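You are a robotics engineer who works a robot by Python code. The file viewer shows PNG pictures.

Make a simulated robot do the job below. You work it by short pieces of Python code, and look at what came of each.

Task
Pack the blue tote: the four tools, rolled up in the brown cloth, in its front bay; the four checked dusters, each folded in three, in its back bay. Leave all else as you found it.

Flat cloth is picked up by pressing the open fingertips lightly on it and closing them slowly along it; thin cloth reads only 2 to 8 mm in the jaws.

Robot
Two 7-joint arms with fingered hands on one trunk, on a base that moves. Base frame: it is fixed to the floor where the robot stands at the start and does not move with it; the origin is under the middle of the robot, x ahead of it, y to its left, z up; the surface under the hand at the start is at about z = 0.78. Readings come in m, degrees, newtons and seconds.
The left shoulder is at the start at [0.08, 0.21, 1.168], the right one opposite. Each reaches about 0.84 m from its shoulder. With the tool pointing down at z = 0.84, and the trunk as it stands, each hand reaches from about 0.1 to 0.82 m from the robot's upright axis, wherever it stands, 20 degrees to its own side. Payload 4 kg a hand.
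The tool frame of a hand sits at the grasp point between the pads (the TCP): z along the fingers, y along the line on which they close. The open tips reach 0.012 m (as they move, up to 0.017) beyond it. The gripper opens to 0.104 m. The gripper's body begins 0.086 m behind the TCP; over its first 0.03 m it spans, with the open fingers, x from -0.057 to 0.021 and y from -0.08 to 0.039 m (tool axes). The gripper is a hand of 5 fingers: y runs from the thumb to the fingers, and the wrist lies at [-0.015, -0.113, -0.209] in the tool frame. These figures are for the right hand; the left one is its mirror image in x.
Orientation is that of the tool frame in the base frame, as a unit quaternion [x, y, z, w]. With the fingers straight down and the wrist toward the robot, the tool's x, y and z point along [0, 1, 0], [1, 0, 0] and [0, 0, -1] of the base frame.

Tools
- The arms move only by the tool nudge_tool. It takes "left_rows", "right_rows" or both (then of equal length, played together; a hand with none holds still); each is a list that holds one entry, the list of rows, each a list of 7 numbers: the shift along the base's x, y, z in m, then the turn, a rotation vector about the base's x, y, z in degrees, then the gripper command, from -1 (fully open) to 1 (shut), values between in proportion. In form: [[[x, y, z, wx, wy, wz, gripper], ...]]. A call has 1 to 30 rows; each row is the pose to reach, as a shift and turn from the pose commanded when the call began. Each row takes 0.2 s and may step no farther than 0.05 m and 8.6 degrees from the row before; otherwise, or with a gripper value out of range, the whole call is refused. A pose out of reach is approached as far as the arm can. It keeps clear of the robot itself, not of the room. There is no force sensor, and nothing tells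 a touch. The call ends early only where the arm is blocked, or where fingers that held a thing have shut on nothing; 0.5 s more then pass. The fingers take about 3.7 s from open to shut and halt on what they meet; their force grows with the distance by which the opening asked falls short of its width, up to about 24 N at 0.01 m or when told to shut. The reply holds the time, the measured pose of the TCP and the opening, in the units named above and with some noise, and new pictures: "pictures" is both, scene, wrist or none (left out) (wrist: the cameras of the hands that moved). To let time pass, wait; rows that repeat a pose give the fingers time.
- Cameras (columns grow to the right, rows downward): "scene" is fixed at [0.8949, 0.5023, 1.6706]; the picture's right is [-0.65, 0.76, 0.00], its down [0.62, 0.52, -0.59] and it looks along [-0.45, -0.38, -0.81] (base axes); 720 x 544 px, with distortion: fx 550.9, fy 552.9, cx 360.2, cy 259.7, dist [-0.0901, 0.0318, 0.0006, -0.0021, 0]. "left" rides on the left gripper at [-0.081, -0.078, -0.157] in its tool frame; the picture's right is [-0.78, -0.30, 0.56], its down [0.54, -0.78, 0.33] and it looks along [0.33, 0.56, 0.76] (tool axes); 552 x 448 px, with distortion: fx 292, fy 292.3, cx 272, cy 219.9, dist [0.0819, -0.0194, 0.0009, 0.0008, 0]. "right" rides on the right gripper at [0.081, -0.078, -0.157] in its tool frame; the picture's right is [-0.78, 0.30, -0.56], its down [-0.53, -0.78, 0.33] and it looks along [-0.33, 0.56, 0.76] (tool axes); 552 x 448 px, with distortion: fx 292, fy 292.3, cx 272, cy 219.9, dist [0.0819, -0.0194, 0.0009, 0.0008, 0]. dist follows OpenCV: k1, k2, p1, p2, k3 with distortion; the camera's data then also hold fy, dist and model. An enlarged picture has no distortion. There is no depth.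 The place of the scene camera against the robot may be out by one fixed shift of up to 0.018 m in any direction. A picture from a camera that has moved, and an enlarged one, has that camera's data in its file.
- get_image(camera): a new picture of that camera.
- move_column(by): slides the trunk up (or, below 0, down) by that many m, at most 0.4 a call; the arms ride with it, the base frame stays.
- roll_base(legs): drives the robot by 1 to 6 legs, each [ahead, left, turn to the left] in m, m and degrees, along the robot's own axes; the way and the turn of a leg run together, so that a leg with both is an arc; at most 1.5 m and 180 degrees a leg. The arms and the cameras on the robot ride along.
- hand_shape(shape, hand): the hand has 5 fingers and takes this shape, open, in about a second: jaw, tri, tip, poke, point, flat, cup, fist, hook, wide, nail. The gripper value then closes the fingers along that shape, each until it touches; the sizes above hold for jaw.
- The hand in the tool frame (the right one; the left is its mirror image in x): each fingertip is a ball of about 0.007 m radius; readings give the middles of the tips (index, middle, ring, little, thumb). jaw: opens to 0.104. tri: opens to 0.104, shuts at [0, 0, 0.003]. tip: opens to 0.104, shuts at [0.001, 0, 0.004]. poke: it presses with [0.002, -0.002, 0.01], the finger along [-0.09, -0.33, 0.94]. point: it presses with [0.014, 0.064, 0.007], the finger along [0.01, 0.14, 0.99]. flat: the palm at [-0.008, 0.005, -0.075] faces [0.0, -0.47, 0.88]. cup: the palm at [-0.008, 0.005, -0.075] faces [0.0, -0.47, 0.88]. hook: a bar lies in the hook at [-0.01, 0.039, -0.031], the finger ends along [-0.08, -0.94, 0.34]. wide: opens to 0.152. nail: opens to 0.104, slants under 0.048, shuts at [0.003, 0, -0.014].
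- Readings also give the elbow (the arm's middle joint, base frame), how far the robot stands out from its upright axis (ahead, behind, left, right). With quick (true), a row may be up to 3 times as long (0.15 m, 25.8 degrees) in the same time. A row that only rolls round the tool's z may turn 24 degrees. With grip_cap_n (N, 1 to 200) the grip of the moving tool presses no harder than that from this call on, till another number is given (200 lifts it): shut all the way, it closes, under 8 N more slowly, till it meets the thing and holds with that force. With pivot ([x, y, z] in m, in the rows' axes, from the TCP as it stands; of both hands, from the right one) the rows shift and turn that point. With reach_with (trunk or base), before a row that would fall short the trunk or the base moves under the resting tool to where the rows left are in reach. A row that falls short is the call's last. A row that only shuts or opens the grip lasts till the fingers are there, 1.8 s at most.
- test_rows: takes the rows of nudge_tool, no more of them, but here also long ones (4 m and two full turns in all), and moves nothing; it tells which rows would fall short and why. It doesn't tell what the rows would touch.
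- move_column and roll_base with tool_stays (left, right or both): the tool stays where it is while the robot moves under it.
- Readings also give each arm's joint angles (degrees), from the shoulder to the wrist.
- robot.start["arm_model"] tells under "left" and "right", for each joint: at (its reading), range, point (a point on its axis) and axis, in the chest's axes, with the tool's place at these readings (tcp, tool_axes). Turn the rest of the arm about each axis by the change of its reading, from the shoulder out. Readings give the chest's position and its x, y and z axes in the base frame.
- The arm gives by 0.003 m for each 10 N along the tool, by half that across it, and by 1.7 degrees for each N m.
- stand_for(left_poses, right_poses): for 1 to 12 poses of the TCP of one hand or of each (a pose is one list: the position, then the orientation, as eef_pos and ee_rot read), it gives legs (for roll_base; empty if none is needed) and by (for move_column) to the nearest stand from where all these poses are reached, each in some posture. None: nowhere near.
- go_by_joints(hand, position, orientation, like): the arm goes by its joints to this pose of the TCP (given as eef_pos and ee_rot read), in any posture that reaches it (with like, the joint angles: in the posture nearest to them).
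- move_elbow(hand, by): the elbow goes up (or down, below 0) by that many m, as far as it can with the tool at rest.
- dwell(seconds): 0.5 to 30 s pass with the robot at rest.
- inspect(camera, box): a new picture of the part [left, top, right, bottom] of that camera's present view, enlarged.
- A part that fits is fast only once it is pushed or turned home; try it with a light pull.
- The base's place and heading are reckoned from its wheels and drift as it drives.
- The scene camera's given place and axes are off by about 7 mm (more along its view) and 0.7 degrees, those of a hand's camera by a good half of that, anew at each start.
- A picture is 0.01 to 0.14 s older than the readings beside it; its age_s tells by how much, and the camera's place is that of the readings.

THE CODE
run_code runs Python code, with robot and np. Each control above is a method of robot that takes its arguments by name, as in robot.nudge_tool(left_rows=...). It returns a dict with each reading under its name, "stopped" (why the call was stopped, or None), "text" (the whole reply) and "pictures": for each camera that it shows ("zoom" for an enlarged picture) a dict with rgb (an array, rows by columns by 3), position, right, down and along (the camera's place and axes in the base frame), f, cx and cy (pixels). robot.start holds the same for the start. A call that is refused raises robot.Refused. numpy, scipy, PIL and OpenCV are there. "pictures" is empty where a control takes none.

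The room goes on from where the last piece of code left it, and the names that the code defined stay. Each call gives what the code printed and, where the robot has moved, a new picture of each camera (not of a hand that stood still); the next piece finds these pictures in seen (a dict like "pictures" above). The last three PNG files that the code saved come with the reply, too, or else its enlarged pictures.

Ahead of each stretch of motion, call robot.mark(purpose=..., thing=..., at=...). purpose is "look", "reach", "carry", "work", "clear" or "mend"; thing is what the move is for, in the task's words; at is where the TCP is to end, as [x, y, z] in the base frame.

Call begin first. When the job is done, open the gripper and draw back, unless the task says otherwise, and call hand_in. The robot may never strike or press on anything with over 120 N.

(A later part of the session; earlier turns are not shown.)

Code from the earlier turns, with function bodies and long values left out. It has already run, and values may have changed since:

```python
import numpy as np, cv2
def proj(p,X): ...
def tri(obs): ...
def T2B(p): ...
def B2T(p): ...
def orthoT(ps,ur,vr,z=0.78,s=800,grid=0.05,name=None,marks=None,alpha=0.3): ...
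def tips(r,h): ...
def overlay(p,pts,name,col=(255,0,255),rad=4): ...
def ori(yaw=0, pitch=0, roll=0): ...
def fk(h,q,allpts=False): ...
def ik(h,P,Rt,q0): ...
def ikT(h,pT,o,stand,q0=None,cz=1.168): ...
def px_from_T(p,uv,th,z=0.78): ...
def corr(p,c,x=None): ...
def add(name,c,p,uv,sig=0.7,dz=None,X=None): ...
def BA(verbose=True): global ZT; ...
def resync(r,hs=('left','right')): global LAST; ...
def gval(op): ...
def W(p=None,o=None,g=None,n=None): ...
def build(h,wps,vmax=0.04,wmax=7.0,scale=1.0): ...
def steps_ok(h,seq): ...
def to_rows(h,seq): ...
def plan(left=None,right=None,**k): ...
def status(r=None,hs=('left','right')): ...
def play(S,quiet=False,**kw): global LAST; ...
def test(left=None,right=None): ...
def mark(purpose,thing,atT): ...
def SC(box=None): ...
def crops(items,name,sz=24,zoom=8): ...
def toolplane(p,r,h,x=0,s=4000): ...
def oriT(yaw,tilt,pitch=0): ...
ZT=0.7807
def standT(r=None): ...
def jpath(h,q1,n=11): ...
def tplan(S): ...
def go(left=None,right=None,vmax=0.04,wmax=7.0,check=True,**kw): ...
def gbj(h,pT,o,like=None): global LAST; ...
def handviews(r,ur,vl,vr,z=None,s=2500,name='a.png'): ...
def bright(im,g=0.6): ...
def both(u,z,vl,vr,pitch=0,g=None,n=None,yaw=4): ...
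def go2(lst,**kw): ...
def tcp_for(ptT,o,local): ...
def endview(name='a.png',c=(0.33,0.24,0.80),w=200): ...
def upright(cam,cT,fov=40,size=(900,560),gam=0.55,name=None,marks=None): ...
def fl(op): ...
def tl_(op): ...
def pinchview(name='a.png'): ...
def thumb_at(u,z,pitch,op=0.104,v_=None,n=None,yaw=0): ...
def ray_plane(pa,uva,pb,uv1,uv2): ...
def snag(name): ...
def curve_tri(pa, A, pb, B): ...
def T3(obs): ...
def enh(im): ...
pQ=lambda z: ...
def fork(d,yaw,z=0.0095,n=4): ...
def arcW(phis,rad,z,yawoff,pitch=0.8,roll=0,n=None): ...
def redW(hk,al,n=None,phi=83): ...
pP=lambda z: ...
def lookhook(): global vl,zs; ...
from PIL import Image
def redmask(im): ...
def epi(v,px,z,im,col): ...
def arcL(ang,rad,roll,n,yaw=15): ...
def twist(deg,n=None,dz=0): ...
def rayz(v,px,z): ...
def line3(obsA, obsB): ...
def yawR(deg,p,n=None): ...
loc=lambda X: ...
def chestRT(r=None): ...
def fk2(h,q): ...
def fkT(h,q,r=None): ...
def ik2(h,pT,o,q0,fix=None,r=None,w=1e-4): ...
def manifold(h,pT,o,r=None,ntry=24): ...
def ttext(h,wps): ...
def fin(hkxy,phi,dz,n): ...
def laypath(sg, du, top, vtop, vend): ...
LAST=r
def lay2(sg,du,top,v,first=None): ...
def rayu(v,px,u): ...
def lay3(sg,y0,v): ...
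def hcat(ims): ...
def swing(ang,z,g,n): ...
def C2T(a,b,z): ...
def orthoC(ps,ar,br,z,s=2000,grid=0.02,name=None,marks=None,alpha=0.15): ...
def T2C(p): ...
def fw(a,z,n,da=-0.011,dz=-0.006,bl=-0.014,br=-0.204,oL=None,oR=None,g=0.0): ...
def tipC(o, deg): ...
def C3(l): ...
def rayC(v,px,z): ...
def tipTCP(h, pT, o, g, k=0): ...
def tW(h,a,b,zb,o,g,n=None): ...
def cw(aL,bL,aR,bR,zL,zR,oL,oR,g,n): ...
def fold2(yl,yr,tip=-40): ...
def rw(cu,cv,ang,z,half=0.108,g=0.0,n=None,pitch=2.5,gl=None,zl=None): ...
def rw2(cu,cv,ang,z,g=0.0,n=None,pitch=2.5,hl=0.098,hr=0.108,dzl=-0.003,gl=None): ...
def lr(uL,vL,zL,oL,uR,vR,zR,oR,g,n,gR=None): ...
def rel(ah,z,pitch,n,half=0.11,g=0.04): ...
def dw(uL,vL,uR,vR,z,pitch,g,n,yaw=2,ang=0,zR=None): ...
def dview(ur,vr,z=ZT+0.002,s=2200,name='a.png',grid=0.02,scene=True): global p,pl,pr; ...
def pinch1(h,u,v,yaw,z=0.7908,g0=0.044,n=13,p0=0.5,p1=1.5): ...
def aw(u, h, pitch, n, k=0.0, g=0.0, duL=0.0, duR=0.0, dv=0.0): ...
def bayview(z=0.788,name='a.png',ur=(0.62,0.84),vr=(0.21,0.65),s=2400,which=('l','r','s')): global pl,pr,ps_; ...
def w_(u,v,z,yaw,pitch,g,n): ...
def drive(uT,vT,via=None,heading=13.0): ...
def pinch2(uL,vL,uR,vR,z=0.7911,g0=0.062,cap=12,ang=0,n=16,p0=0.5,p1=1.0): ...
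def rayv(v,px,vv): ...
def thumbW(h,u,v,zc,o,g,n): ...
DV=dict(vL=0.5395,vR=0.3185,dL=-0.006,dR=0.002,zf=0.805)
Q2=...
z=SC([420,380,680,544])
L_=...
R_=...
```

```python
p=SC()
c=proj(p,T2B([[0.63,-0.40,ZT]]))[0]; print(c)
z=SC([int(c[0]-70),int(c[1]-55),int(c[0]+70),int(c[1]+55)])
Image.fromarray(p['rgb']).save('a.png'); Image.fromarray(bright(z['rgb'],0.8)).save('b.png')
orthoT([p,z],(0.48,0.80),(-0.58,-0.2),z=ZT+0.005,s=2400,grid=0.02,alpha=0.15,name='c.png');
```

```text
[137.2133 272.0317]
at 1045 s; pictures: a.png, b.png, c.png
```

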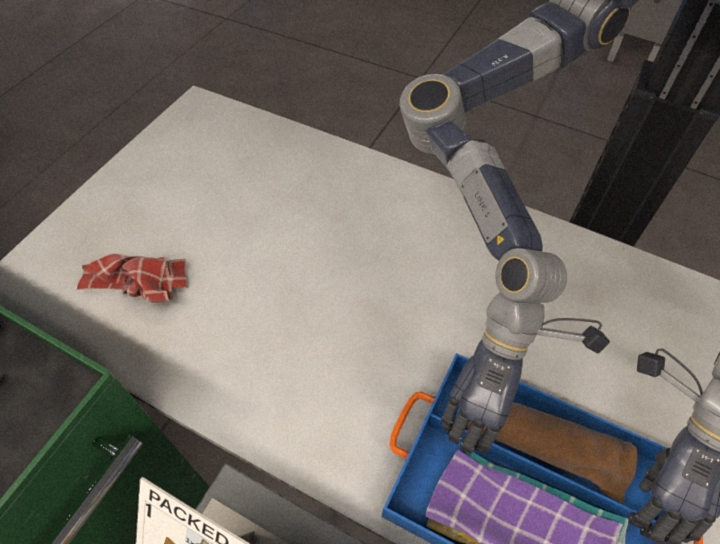

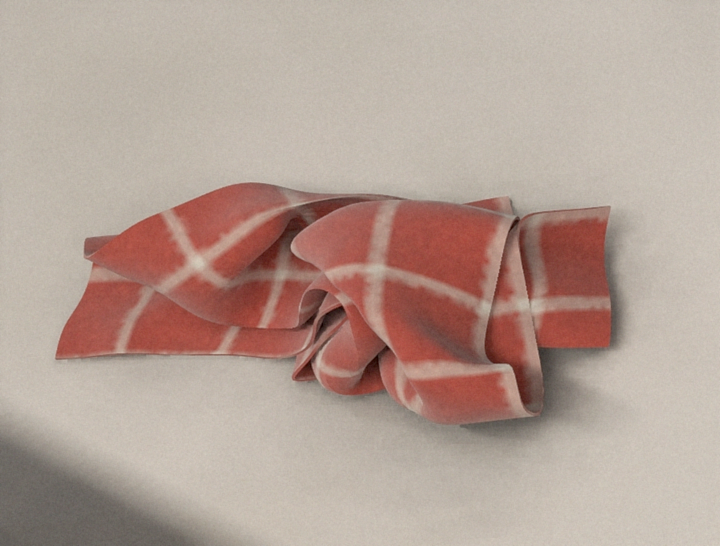

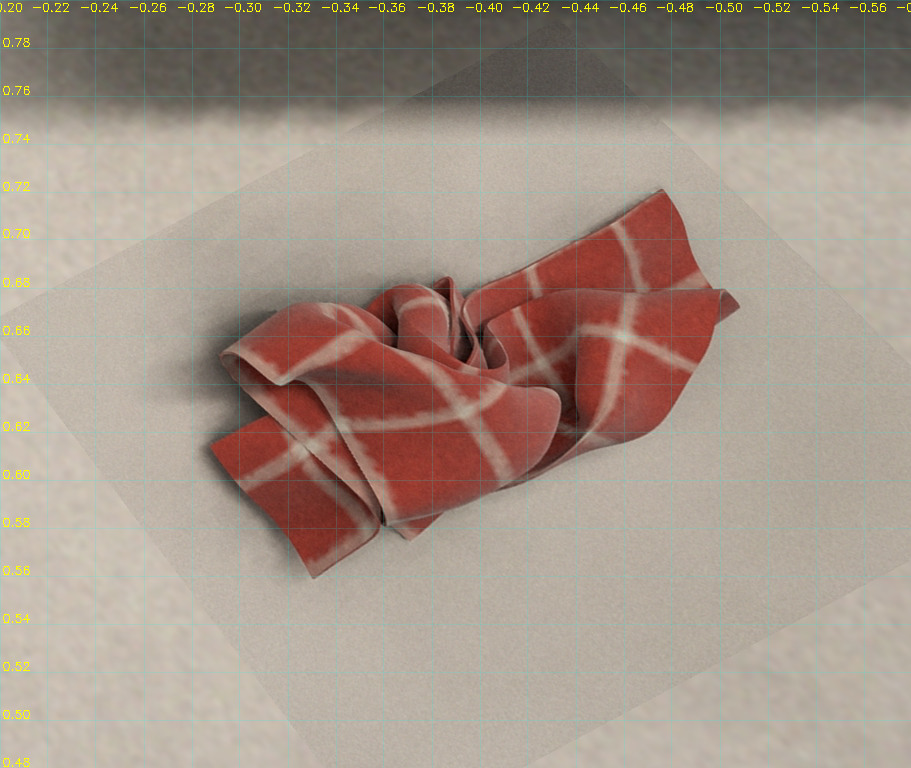

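```python
mark('reach','red duster',(0.65,-0.30,0.915))
r=drive(0.0,-0.175)
pl=corr(robot.get_image(camera='left')['pictures']['left'],'left'); pr=corr(robot.get_image(camera='right')['pictures']['right'],'right'); p=SC()
vr_=upright('right',(0.63,-0.39,ZT+0.01),fov=50,size=(1000,700),gam=0.75,name='a.png')
```

```text
left T [ 0.6472 -0.0641  0.9145] err mm [0. 0. 0.] deg 0.0 op 0.034 q [  8.  43. -32.  71.   7. -70.  22.] elb [0.26 0.08 1.01] tipz [0.1319 0.1319 0.1353 0.1486 0.1291]
right T [ 0.6454 -0.2974  0.9156] err mm [0. 0. 0.] deg 0.0 op 0.0329 q [ 29.  71. -89.  72.  40. -56.  52.] elb [ 0.31 -0.53  1.14] tipz [0.1323 0.1324 0.1361 0.149  0.1304]
None [-0.0025 -0.1686] [0.0311, -0.1638, 12.2]
at 1049 s; pictures: scene, right, left, a.png
```

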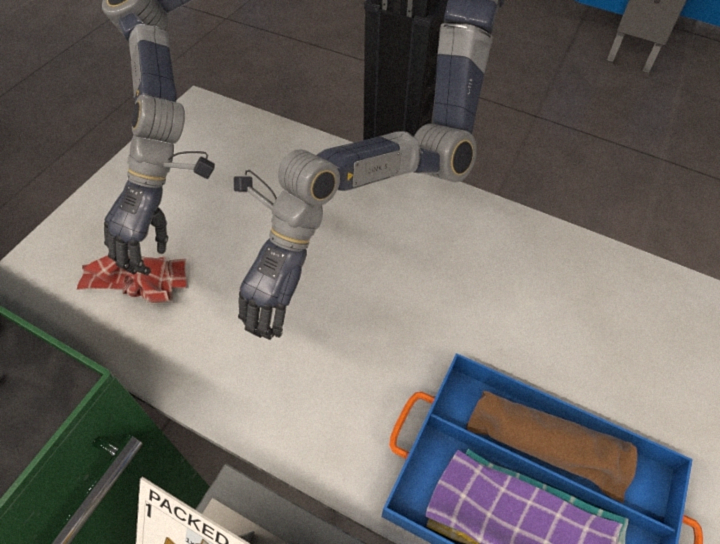

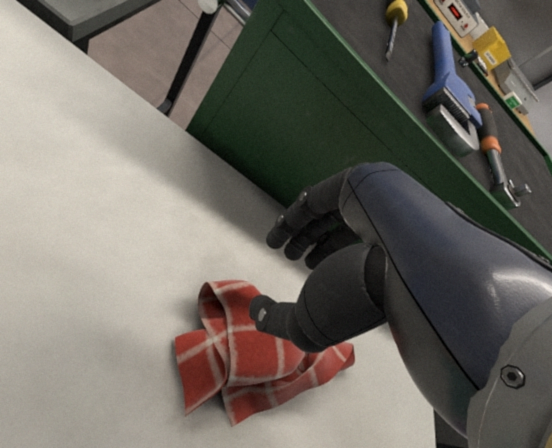

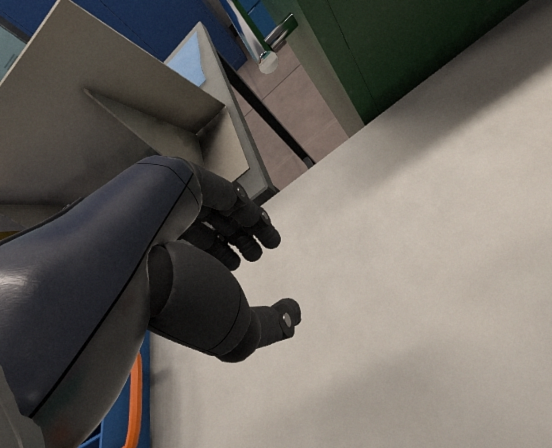

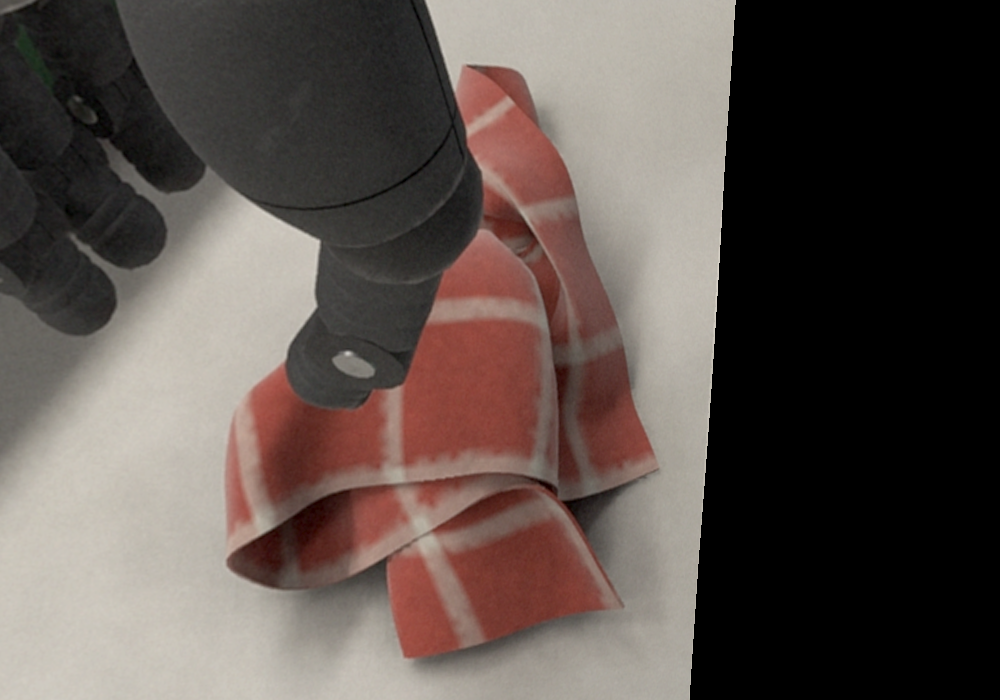

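```python
zs=SC([int(c[0]-60),int(c[1]-45),int(c[0]+60),int(c[1]+45)])
zr=corr(robot.inspect(camera='right',box=[160,265,370,435])['pictures']['zoom'],'right')
def up2(im,k=1.6): return cv2.resize(bright(im,0.8),None,fx=k,fy=k,interpolation=cv2.INTER_CUBIC)
print(zs['rgb'].shape,zr['rgb'].shape)
Image.fromarray(up2(zs['rgb'],1.5)).save('a.png'); Image.fromarray(up2(zr['rgb'],2)).save('b.png')
ims=[orthoT([q_],(0.52,0.76),(-0.54,-0.26),z=ZT+0.003,s=2600,grid=0.02,alpha=0.15) for q_ in (zr,z)]
Image.fromarray(bright(np.hstack(ims),0.8)).save('c.png')
```

```text
(546, 720, 3) (449, 552, 3)
at 1049 s; pictures: a.png, b.png, c.png
```

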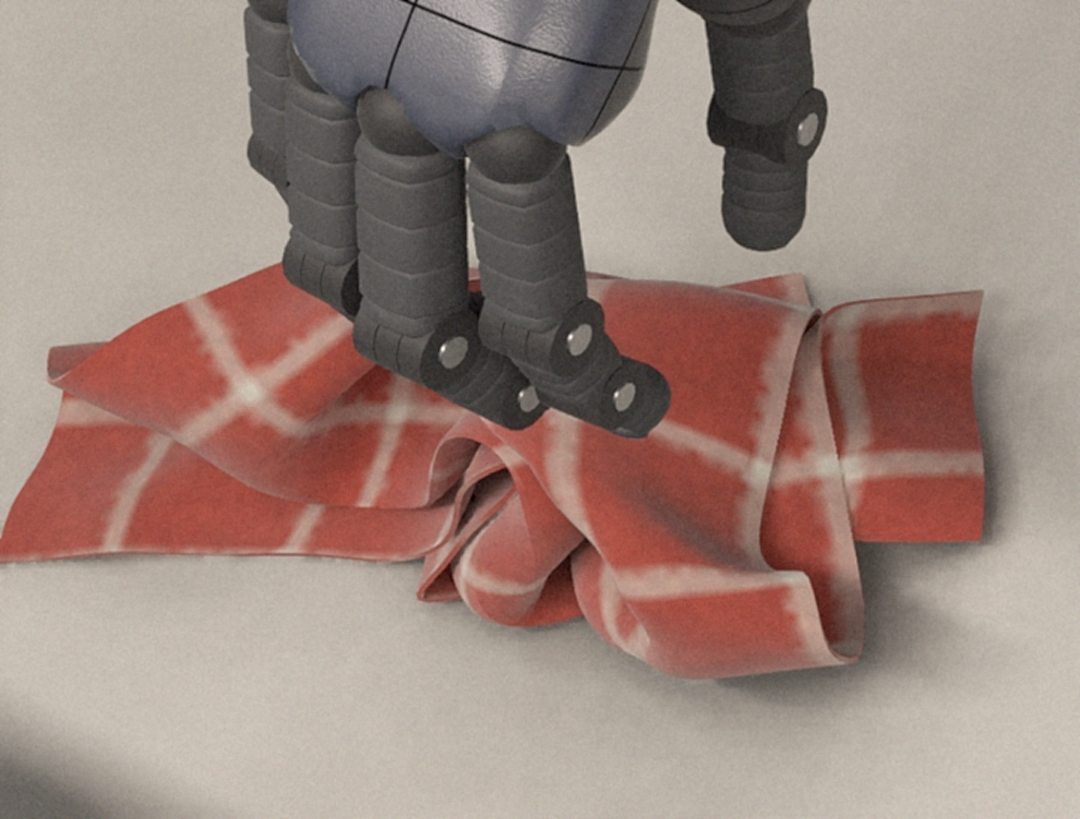

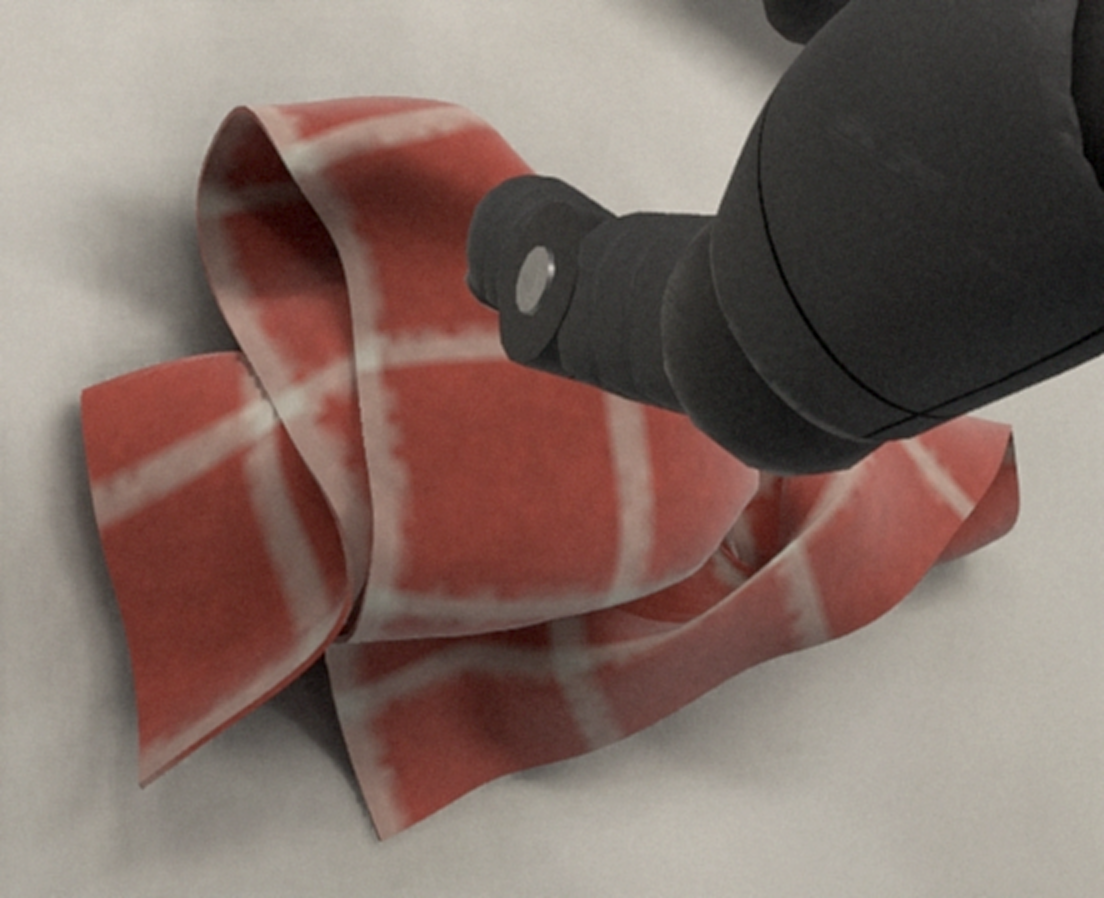

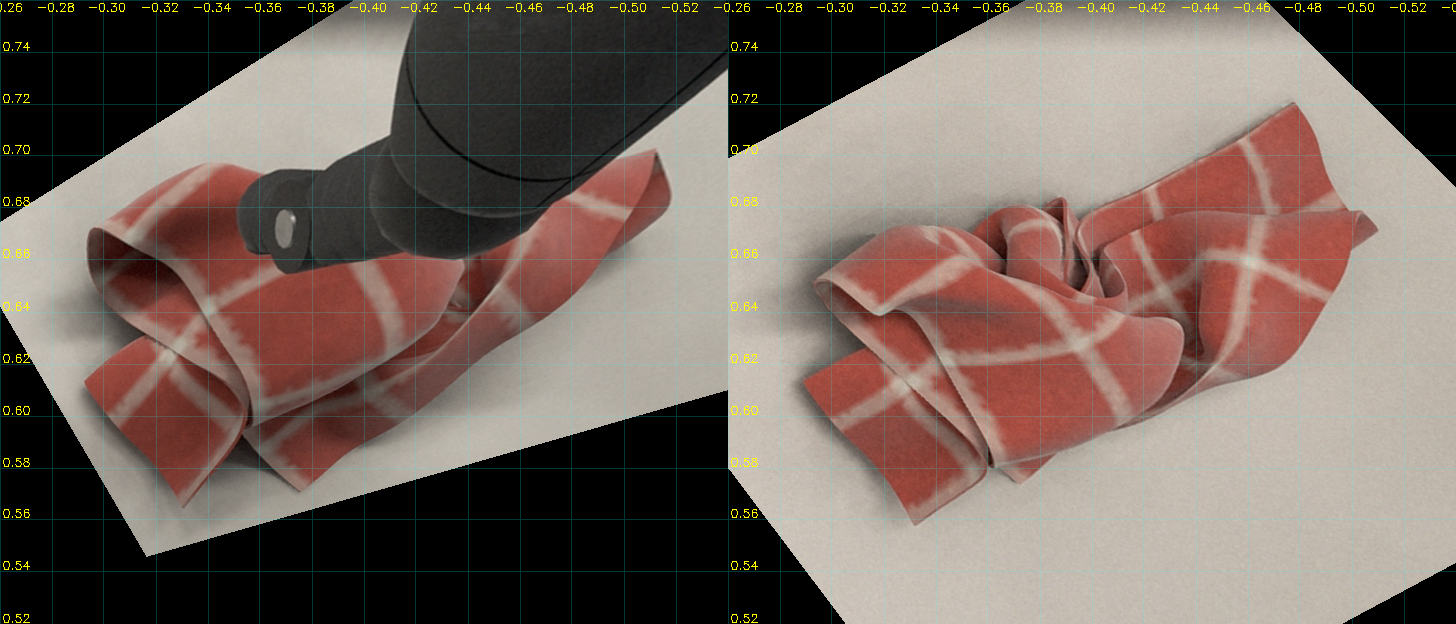

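```python
P_={'C':((803,274),(383,840)),'B':((982,291),(142,787)),'B2':((982,540),(83,391)),'heapC':((815,312),(350,640)),'x1':((763,468),(367,352)),'x2':((845,467),(275,408)),'tip':((50,378),(1012,425)),'st':((195,298),(972,512)),'loop':((805,575),(295,160))}
for k,(a,b) in P_.items(): print(k,T3([(zs,np.array(a)/1.5),(zr,np.array(b)/2)]))
for k,a in {'D':(56,358),'Ds':(122,352),'Ds2':(222,352),'Dsh':(92,275)}.items(): print(k,rayz(z,a,ZT+0.003).round(4))
```

```text
C (array([ 0.5709, -0.3781, -0.0036]), array([0.0016, 0.0016]))
B (array([ 0.5636, -0.3254,  0.014 ]), array([0.0011, 0.0011]))
B2 (array([ 0.6127, -0.2918,  0.0004]), array([0.0019, 0.0019]))
heapC (array([ 0.5921, -0.3446,  0.028 ]), array([0.0005, 0.0005]))
x1 (array([ 0.6322, -0.3262,  0.0313]), array([0.0016, 0.0016]))
x2 (array([ 0.6196, -0.318 ,  0.0209]), array([0.002, 0.002]))
tip (array([ 0.687 , -0.4803,  0.0322]), array([0.0015, 0.0015]))
st (array([ 0.6592, -0.4594,  0.0433]), array([0.0024, 0.0024]))
loop (array([ 0.6524, -0.2968,  0.0376]), array([0.0025, 0.0025]))
D [ 0.7202 -0.4776  0.7837]
Ds [ 0.7059 -0.4567  0.7837]
Ds2 [ 0.6873 -0.4218  0.7837]
Dsh [ 0.6838 -0.4942  0.7837]
at 1049 s; pictures: none, as the robot has not moved
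```

```python
Bc=np.array([0.5636,-0.3254]); yB=5.0; fB=np.array([np.cos(np.radians(yB)),np.sin(np.radians(yB))])
oB=ori(yB,42)
pre=Bc-0.022*fB
wp=[W((0.585,-0.312,0.885),ori(yB,22),0.034,4),thumbW('right',pre[0],pre[1],0.022,oB,0.034,5)]
print(ttext('right',wp+[thumbW('right',Bc[0]+0.015,Bc[1],0.009,oB,0.0,4),W((0.56,-0.29,ZT+0.25),ori(0,42),0.0,8),W((0.56,-0.27,ZT+0.46),ori(0,42),0.0,8)]))
mark('reach','red duster',(0.565,-0.325,0.815))
r=go(right=wp); status(r,['right'])
vr_=upright('right',(0.58,-0.33,ZT+0.02),fov=40,size=(900,640),gam=0.75,name='a.png')
zs=SC([int(c[0]-20),int(c[1]-55),int(c[0]+100),int(c[1]+35)]); Image.fromarray(up2(zs['rgb'],1.3)).save('b.png')
```

```text
(29, 'every row is in reach')
right T [ 0.5584 -0.3249  0.821 ] err mm [-0.4  0.9  0.1] deg 0.2 op 0.0329 q [  78.   23. -111.   82.  -77.  -23.  105.] elb [ 0.08 -0.5   0.96] tipz [0.0534 0.0538 0.056  0.0669 0.0213]
right T [ 0.5584 -0.3249  0.821 ] err mm [-0.4  0.9  0.1] deg 0.2 op 0.0329 q [  78.   23. -111.   82.  -77.  -23.  105.] elb [ 0.08 -0.5   0.96] tipz [0.0534 0.0538 0.056  0.0669 0.0213]
at 1051 s; pictures: scene, right, a.png, b.png
```

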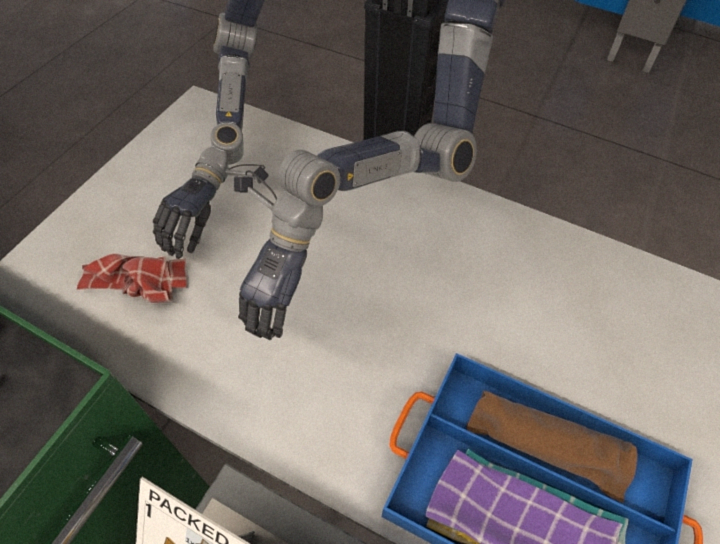

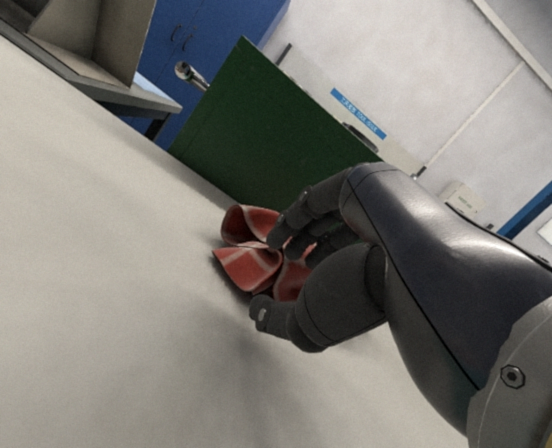

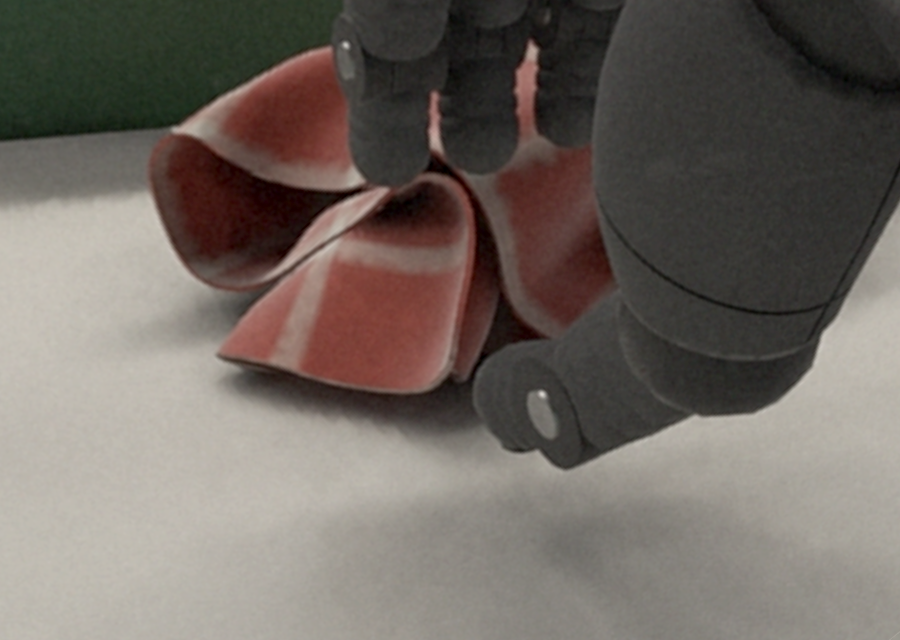

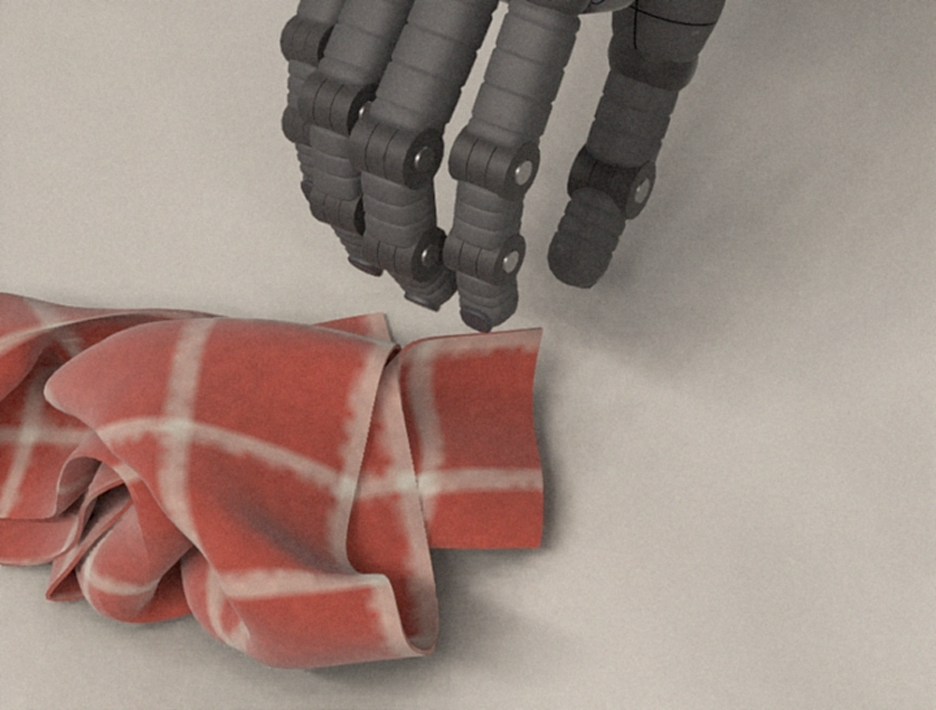

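```python
z1=corr(robot.inspect(camera='right',box=[205,225,297,300])['pictures']['zoom'],'right')
ims=[]
for i in range(6): ims.append(robot.inspect(camera='right',box=[205,225,297,300])['pictures']['zoom']['rgb'].astype(float))
z1['rgb']=np.mean(ims,0).astype(np.uint8)
Image.fromarray(cv2.resize(bright(z1['rgb'],0.5),None,fx=2,fy=2,interpolation=cv2.INTER_CUBIC)).save('a.png')
```

```text
at 1051 s; pictures: a.png
```

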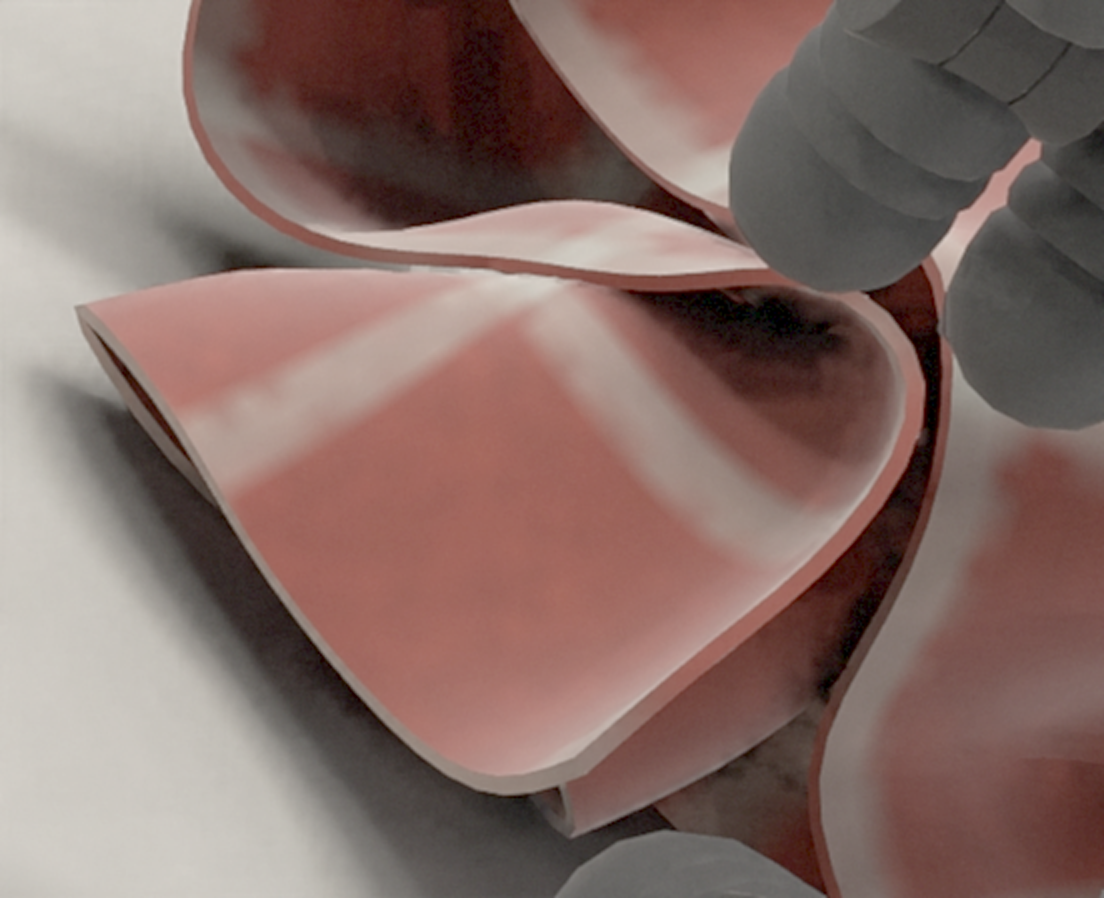

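```python
print('B',T3([(z1,(572/2,772/2)),(zr,(142/2,787/2))]),T3([(z1,(572/2,772/2)),(zs,(542/1.3,328/1.3))]))
print('B2',T3([(z1,(80/2,310/2)),(zr,(83/2,391/2))]),T3([(z1,(80/2,310/2)),(zs,(542/1.3,548/1.3))]))
print('stripe on short edge',T3([(z1,(205/2,465/2)),(zr,(100/2,507/2))]))
print('stripe on white edge',T3([(z1,(790/2,560/2)),(zr,(325/2,625/2))]))
for zz in (0.001,0.003,0.006,0.009): print(zz,rayz(z1,(572/2,833/2),ZT+zz).round(4),rayz(z1,(810/2,705/2),ZT+zz).round(4))
print(B2T(tips(LAST,'right')).round(4)-[0,0,ZT]); print(proj(z1,tips(LAST,'right'))*2)
```

```text
B (array([ 0.5639, -0.3244,  0.0189]), array([0.0001, 0.0001])) (array([ 0.5644, -0.3233,  0.0178]), array([0.0014, 0.0014]))
B2 (array([ 0.6126, -0.2924,  0.0054]), array([0.0002, 0.0002])) (array([ 0.6133, -0.2905,  0.0037]), array([0.0026, 0.0026]))
stripe on short edge (array([ 0.5975, -0.3031,  0.0075]), array([0., 0.]))
stripe on white edge (array([ 0.5931, -0.3389,  0.0267]), array([0.0015, 0.0015]))
0.001 [ 0.5937 -0.3383  0.7817] [ 0.6361 -0.3635  0.7817]
0.003 [ 0.5896 -0.3367  0.7837] [ 0.6311 -0.3614  0.7837]
0.006 [ 0.5835 -0.3344  0.7867] [ 0.6238 -0.3583  0.7867]
0.009 [ 0.5774 -0.332   0.7897] [ 0.6164 -0.3551  0.7897]
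[[ 0.5786 -0.3179  0.0534]
 [ 0.5803 -0.3339  0.0538]
 [ 0.5787 -0.3514  0.056 ]
 [ 0.5729 -0.366   0.0669]
 [ 0.5412 -0.3257  0.0213]]
[[ 829.5852  170.9453]
 [1035.5714  300.2448]
 [1278.6549  435.9554]
 [1592.3827  473.3435]
 [ 629.5887  981.5657]]
at 1051 s; pictures: none, as the robot has not moved
```

```python
mark('reach','red duster',(0.582,-0.322,0.80))
wp=[thumbW('right',0.551,-0.324,0.0100,oB,0.034,2),thumbW('right',0.569,-0.3225,0.0095,oB,0.026,4),thumbW('right',0.578,-0.3215,0.0135,oB,0.0,7),thumbW('right',0.578,-0.3215,0.0135,oB,0.0,2)]
r=go(right=wp,grip_cap_n=12); status(r,['right'])
z1=corr(robot.inspect(camera='right',box=[195,205,345,330])['pictures']['zoom'],'right')
Image.fromarray(cv2.resize(bright(z1['rgb'],0.55),None,fx=1.6,fy=1.6,interpolation=cv2.INTER_CUBIC)).save('a.png')
```

```text
right T [ 0.5833 -0.3203  0.8013] err mm [0.7 0.8 0.3] deg 0.2 op 0.0052 q [ 64.  23. -99.  73. -84. -23. 114.] elb [ 0.11 -0.49  0.96] tipz [0.0228 0.0237 0.0243 0.034  0.0208]
right T [ 0.5833 -0.3203  0.8013] err mm [0.7 0.8 0.3] deg 0.2 op 0.0052 q [ 64.  23. -99.  73. -84. -23. 114.] elb [ 0.11 -0.49  0.96] tipz [0.0228 0.0237 0.0243 0.034  0.0208]
at 1055 s; pictures: scene, right, a.png
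```

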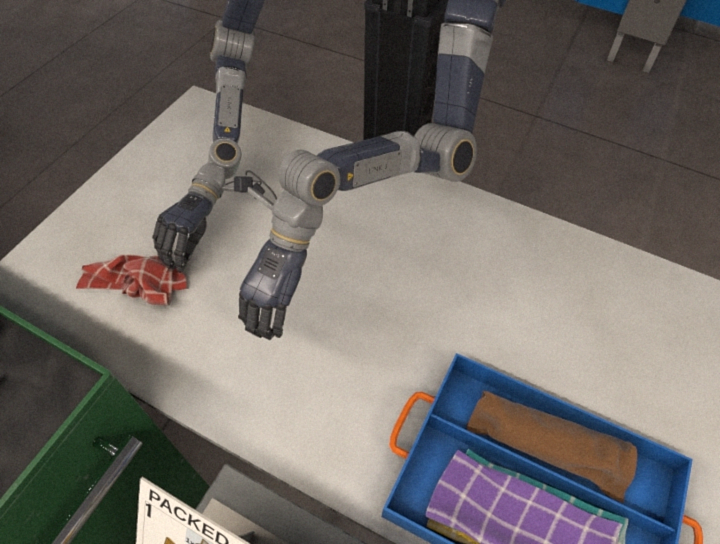

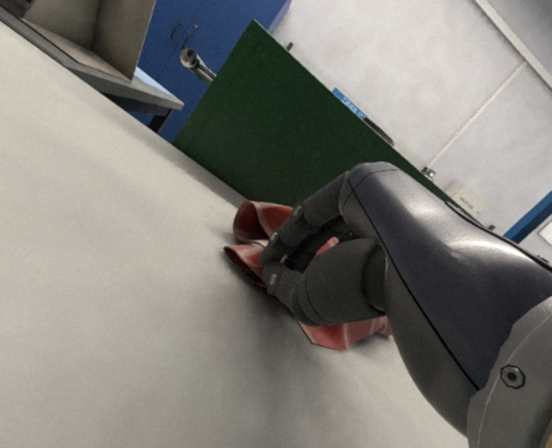

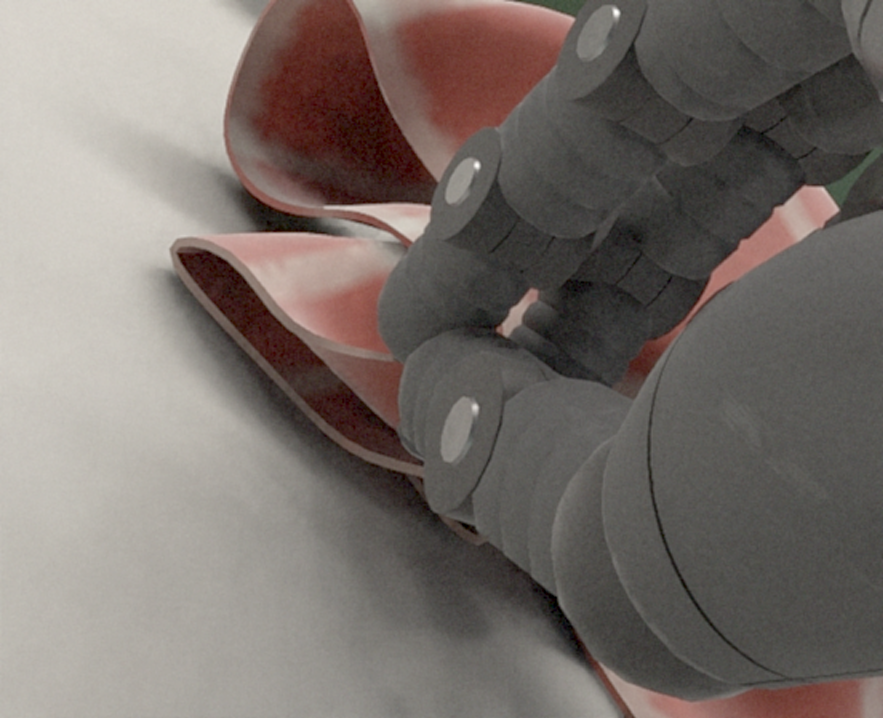

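```python
print(np.array(LAST['right_fingertips']))
mark('carry','red duster',(0.56,-0.30,ZT+0.46))
r=go(right=[W((0.578,-0.317,ZT+0.05),ori(4,42),0.0,3),W((0.572,-0.312,ZT+0.085),ori(3,42),0.0,2)]); status(r,['right']); print(np.array(LAST['right_fingertips']))
z1=corr(robot.inspect(camera='right',box=[190,205,380,360])['pictures']['zoom'],'right')
Image.fromarray(cv2.resize(bright(z1['rgb'],0.55),None,fx=1.6,fy=1.6,interpolation=cv2.INTER_CUBIC)).save('a.png')
zs=SC([int(c[0]-50),int(c[1]-75),int(c[0]+100),int(c[1]+38)]); Image.fromarray(up2(zs['rgb'],1.3)).save('b.png')
```

```text
[[ 0.0064  0.0069  0.0033]
 [-0.0112  0.007   0.0022]
 [-0.0281  0.0054  0.    ]
 [-0.0424  0.0063 -0.0123]
 [-0.0001 -0.0003 -0.0006]]
right T [ 0.572  -0.3113  0.8651] err mm [ 0.   0.7 -0.6] deg 0.2 op 0.0048 q [  70.   23. -104.   88.  -57.  -28.   84.] elb [ 0.09 -0.5   0.96] tipz [0.0865 0.0874 0.0877 0.0962 0.0846]
right T [ 0.572  -0.3113  0.8651] err mm [ 0.   0.7 -0.6] deg 0.2 op 0.0048 q [  70.   23. -104.   88.  -57.  -28.   84.] elb [ 0.09 -0.5   0.96] tipz [0.0865 0.0874 0.0877 0.0962 0.0846]
[[ 0.0064  0.0069  0.0033]
 [-0.0112  0.007   0.0022]
 [-0.028   0.005   0.    ]
 [-0.0427  0.0047 -0.0116]
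 [-0.0001 -0.0003 -0.0006]]
at 1057 s; pictures: scene, right, a.png, b.png
```

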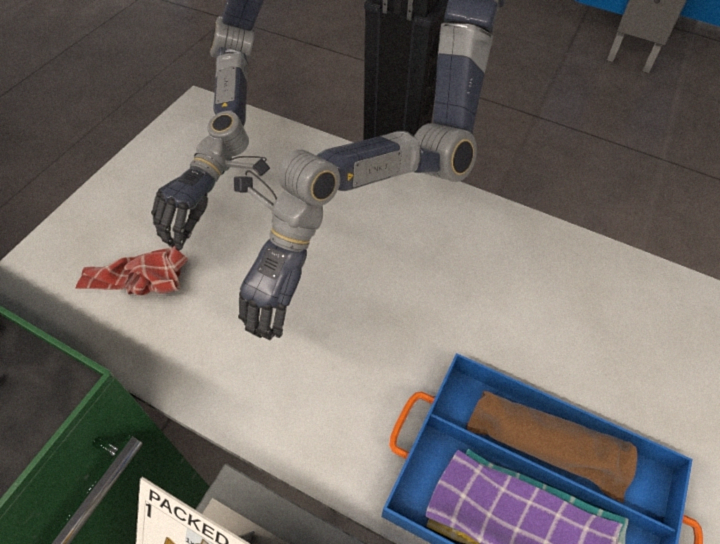

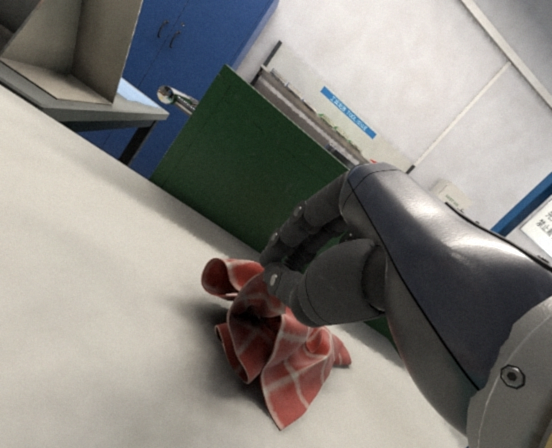

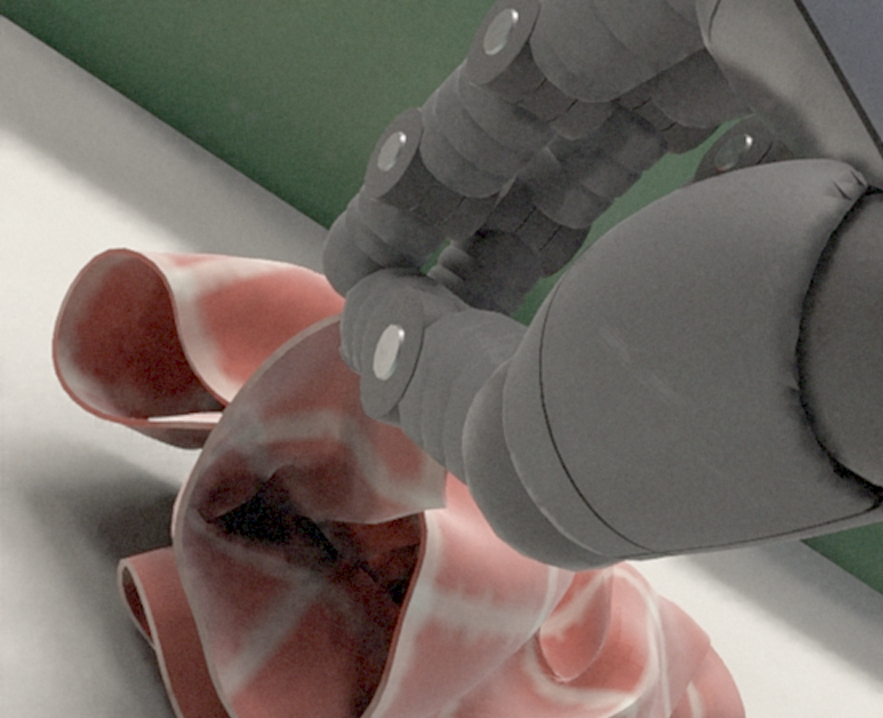

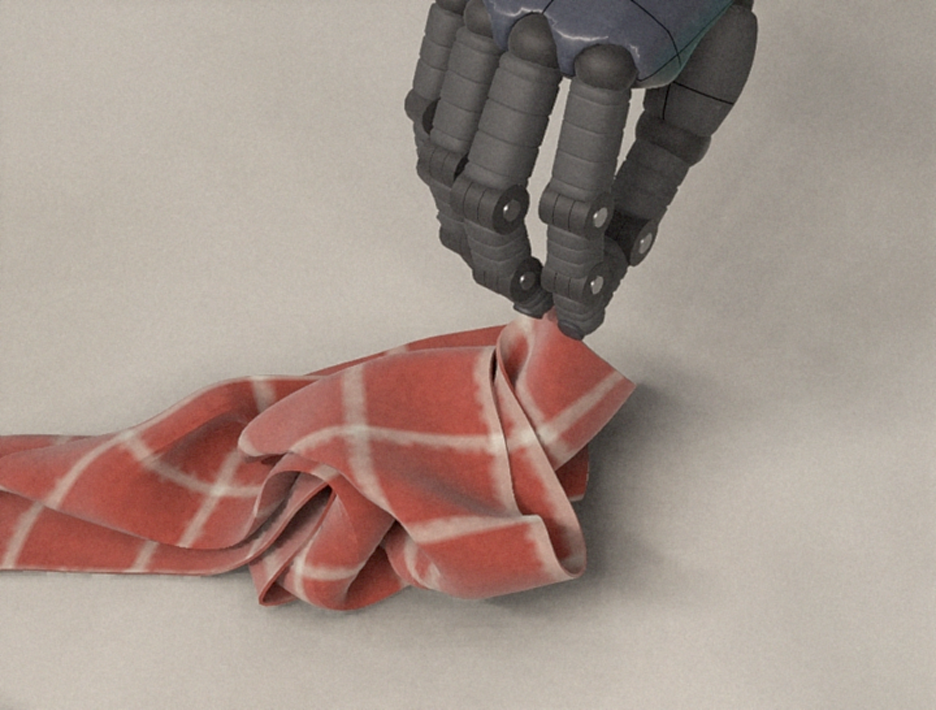

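```python
R_=[W((0.575,-0.31,ZT+0.20),ori(2,42),0.0,5),W((0.57,-0.295,ZT+0.35),ori(0,42),0.0,6),W((0.555,-0.275,ZT+0.45),ori(0,42),0.0,7)]
L_=[W((0.60,-0.05,ZT+0.17),ori(-2,12,-30),0.045,8),W((0.54,-0.08,ZT+0.20),ori(0,22,-65),0.05,10)]
print(ttext('right',R_),ttext('left',L_))
mark('carry','red duster',(0.555,-0.275,ZT+0.45))
r=go(left=L_,right=R_); status(r)
r=robot.dwell(seconds=1.0)
vl_=upright('left',(0.555,-0.275,ZT+0.22),fov=70,size=(700,900),gam=0.7,name='a.png')
zs=SC([60,90,330,330]); Image.fromarray(up2(zs['rgb'],1.3)).save('b.png')
```

```text
(18, 'every row is in reach') (18, 'every row is in reach')
left T [ 0.5404 -0.0789  0.9807] err mm [0.4 1.1 0. ] deg 0.1 op 0.0496 q [ 21.   3. -17. 102.  52. -42.  18.] elb [0.07 0.05 0.94] tipz [0.2082 0.193  0.1797 0.1712 0.1943]
right T [ 0.5552 -0.2738  1.231 ] err mm [0.2 1.2 0.3] deg 0.2 op 0.0048 q [ 29.  72. -58. 117.  11. -89.  53.] elb [ 0.31 -0.53  1.13] tipz [0.4524 0.4533 0.4536 0.4621 0.4505]
left T [ 0.5404 -0.0789  0.9807] err mm [0.4 1.1 0. ] deg 0.1 op 0.0496 q [ 21.   3. -17. 102.  52. -42.  18.] elb [0.07 0.05 0.94] tipz [0.2082 0.193  0.1797 0.1712 0.1943]
right T [ 0.5552 -0.2738  1.231 ] err mm [0.2 1.2 0.3] deg 0.2 op 0.0048 q [ 29.  72. -58. 117.  11. -89.  53.] elb [ 0.31 -0.53  1.13] tipz [0.4524 0.4533 0.4536 0.4621 0.4505]
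at 1063 s; pictures: scene, right, left, a.png, b.png
```

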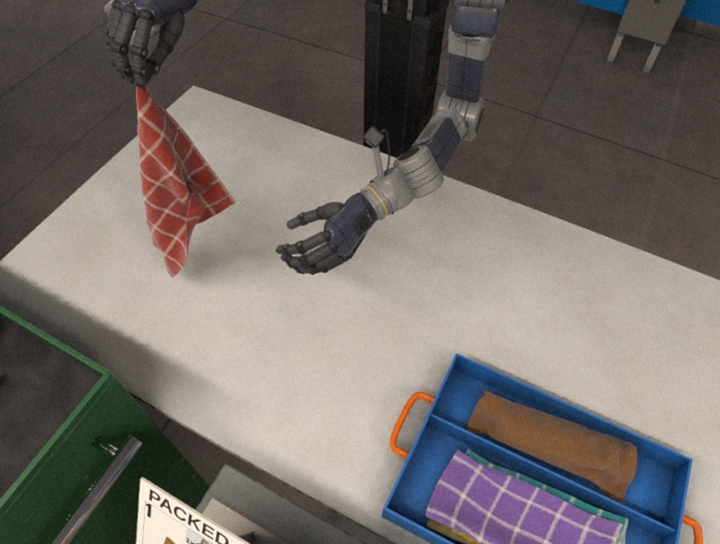

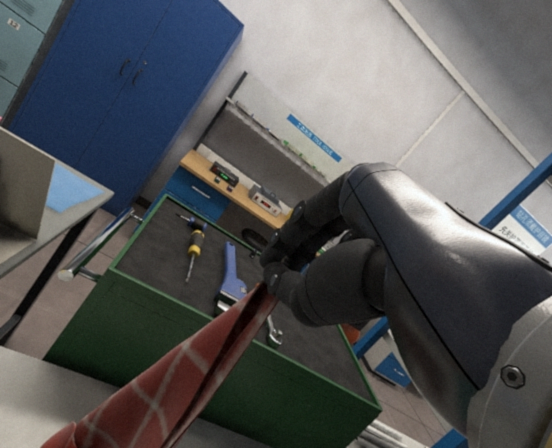

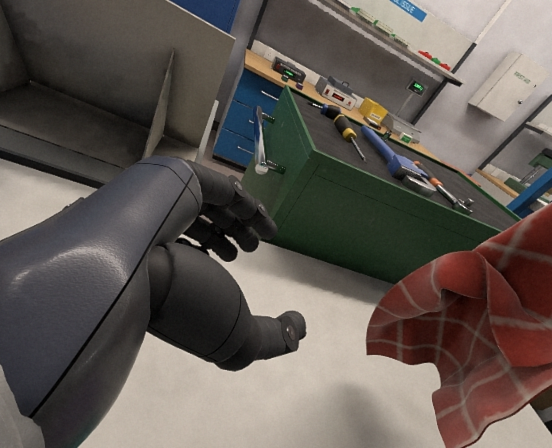

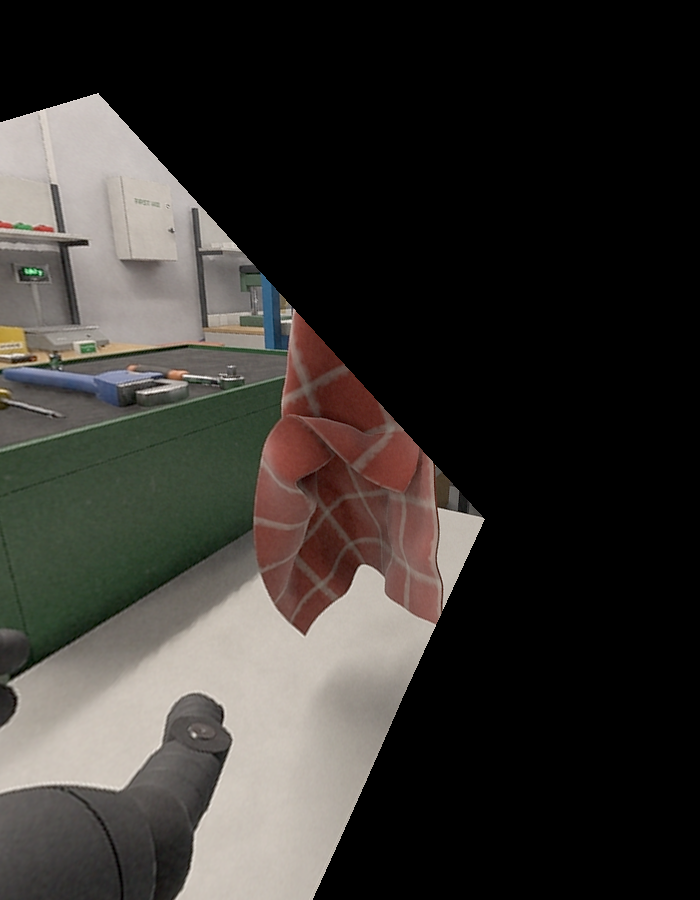

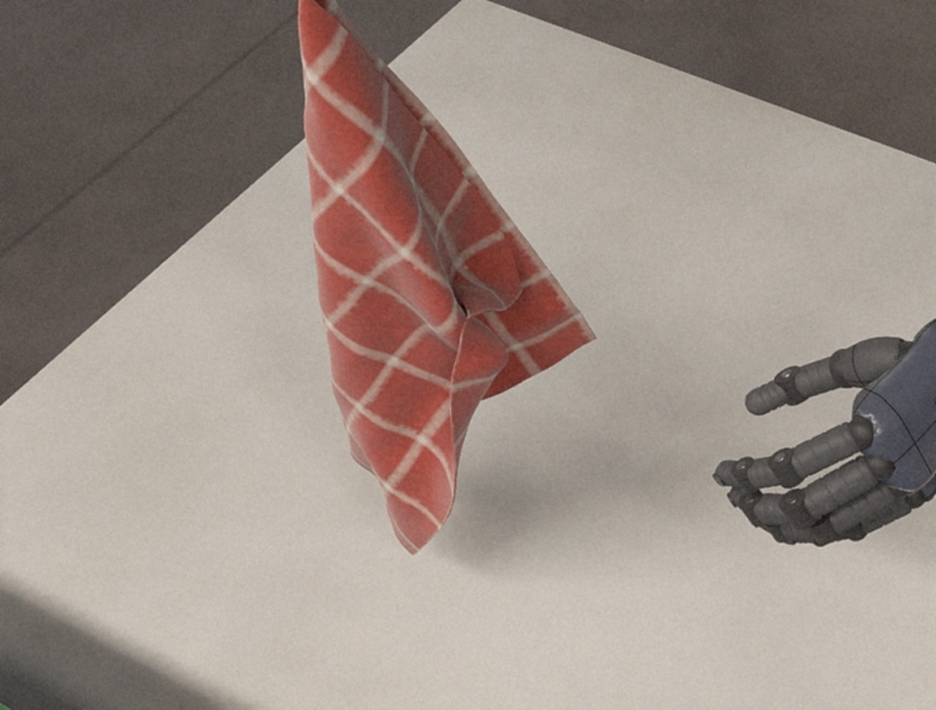

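```python
zs=SC([140,130,250,240]); zl=corr(robot.inspect(camera='left',box=[390,200,552,400])['pictures']['zoom'],'left')
print(zs['rgb'].shape,zl['rgb'].shape)
Image.fromarray(cv2.resize(bright(zs['rgb'],0.7),None,fx=1.5,fy=1.5,interpolation=cv2.INTER_CUBIC)).save('a.png')
Image.fromarray(cv2.resize(bright(zl['rgb'],0.6),None,fx=2,fy=2,interpolation=cv2.INTER_CUBIC)).save('b.png')
zr=corr(robot.inspect(camera='right',box=[20,260,320,448])['pictures']['zoom'],'right')
Image.fromarray(cv2.resize(bright(zr['rgb'],0.55),None,fx=1.8,fy=1.8,interpolation=cv2.INTER_CUBIC)).save('c.png')
```

```text
(546, 720, 3) (449, 552, 3)
at 1063 s; pictures: a.png, b.png, c.png
```

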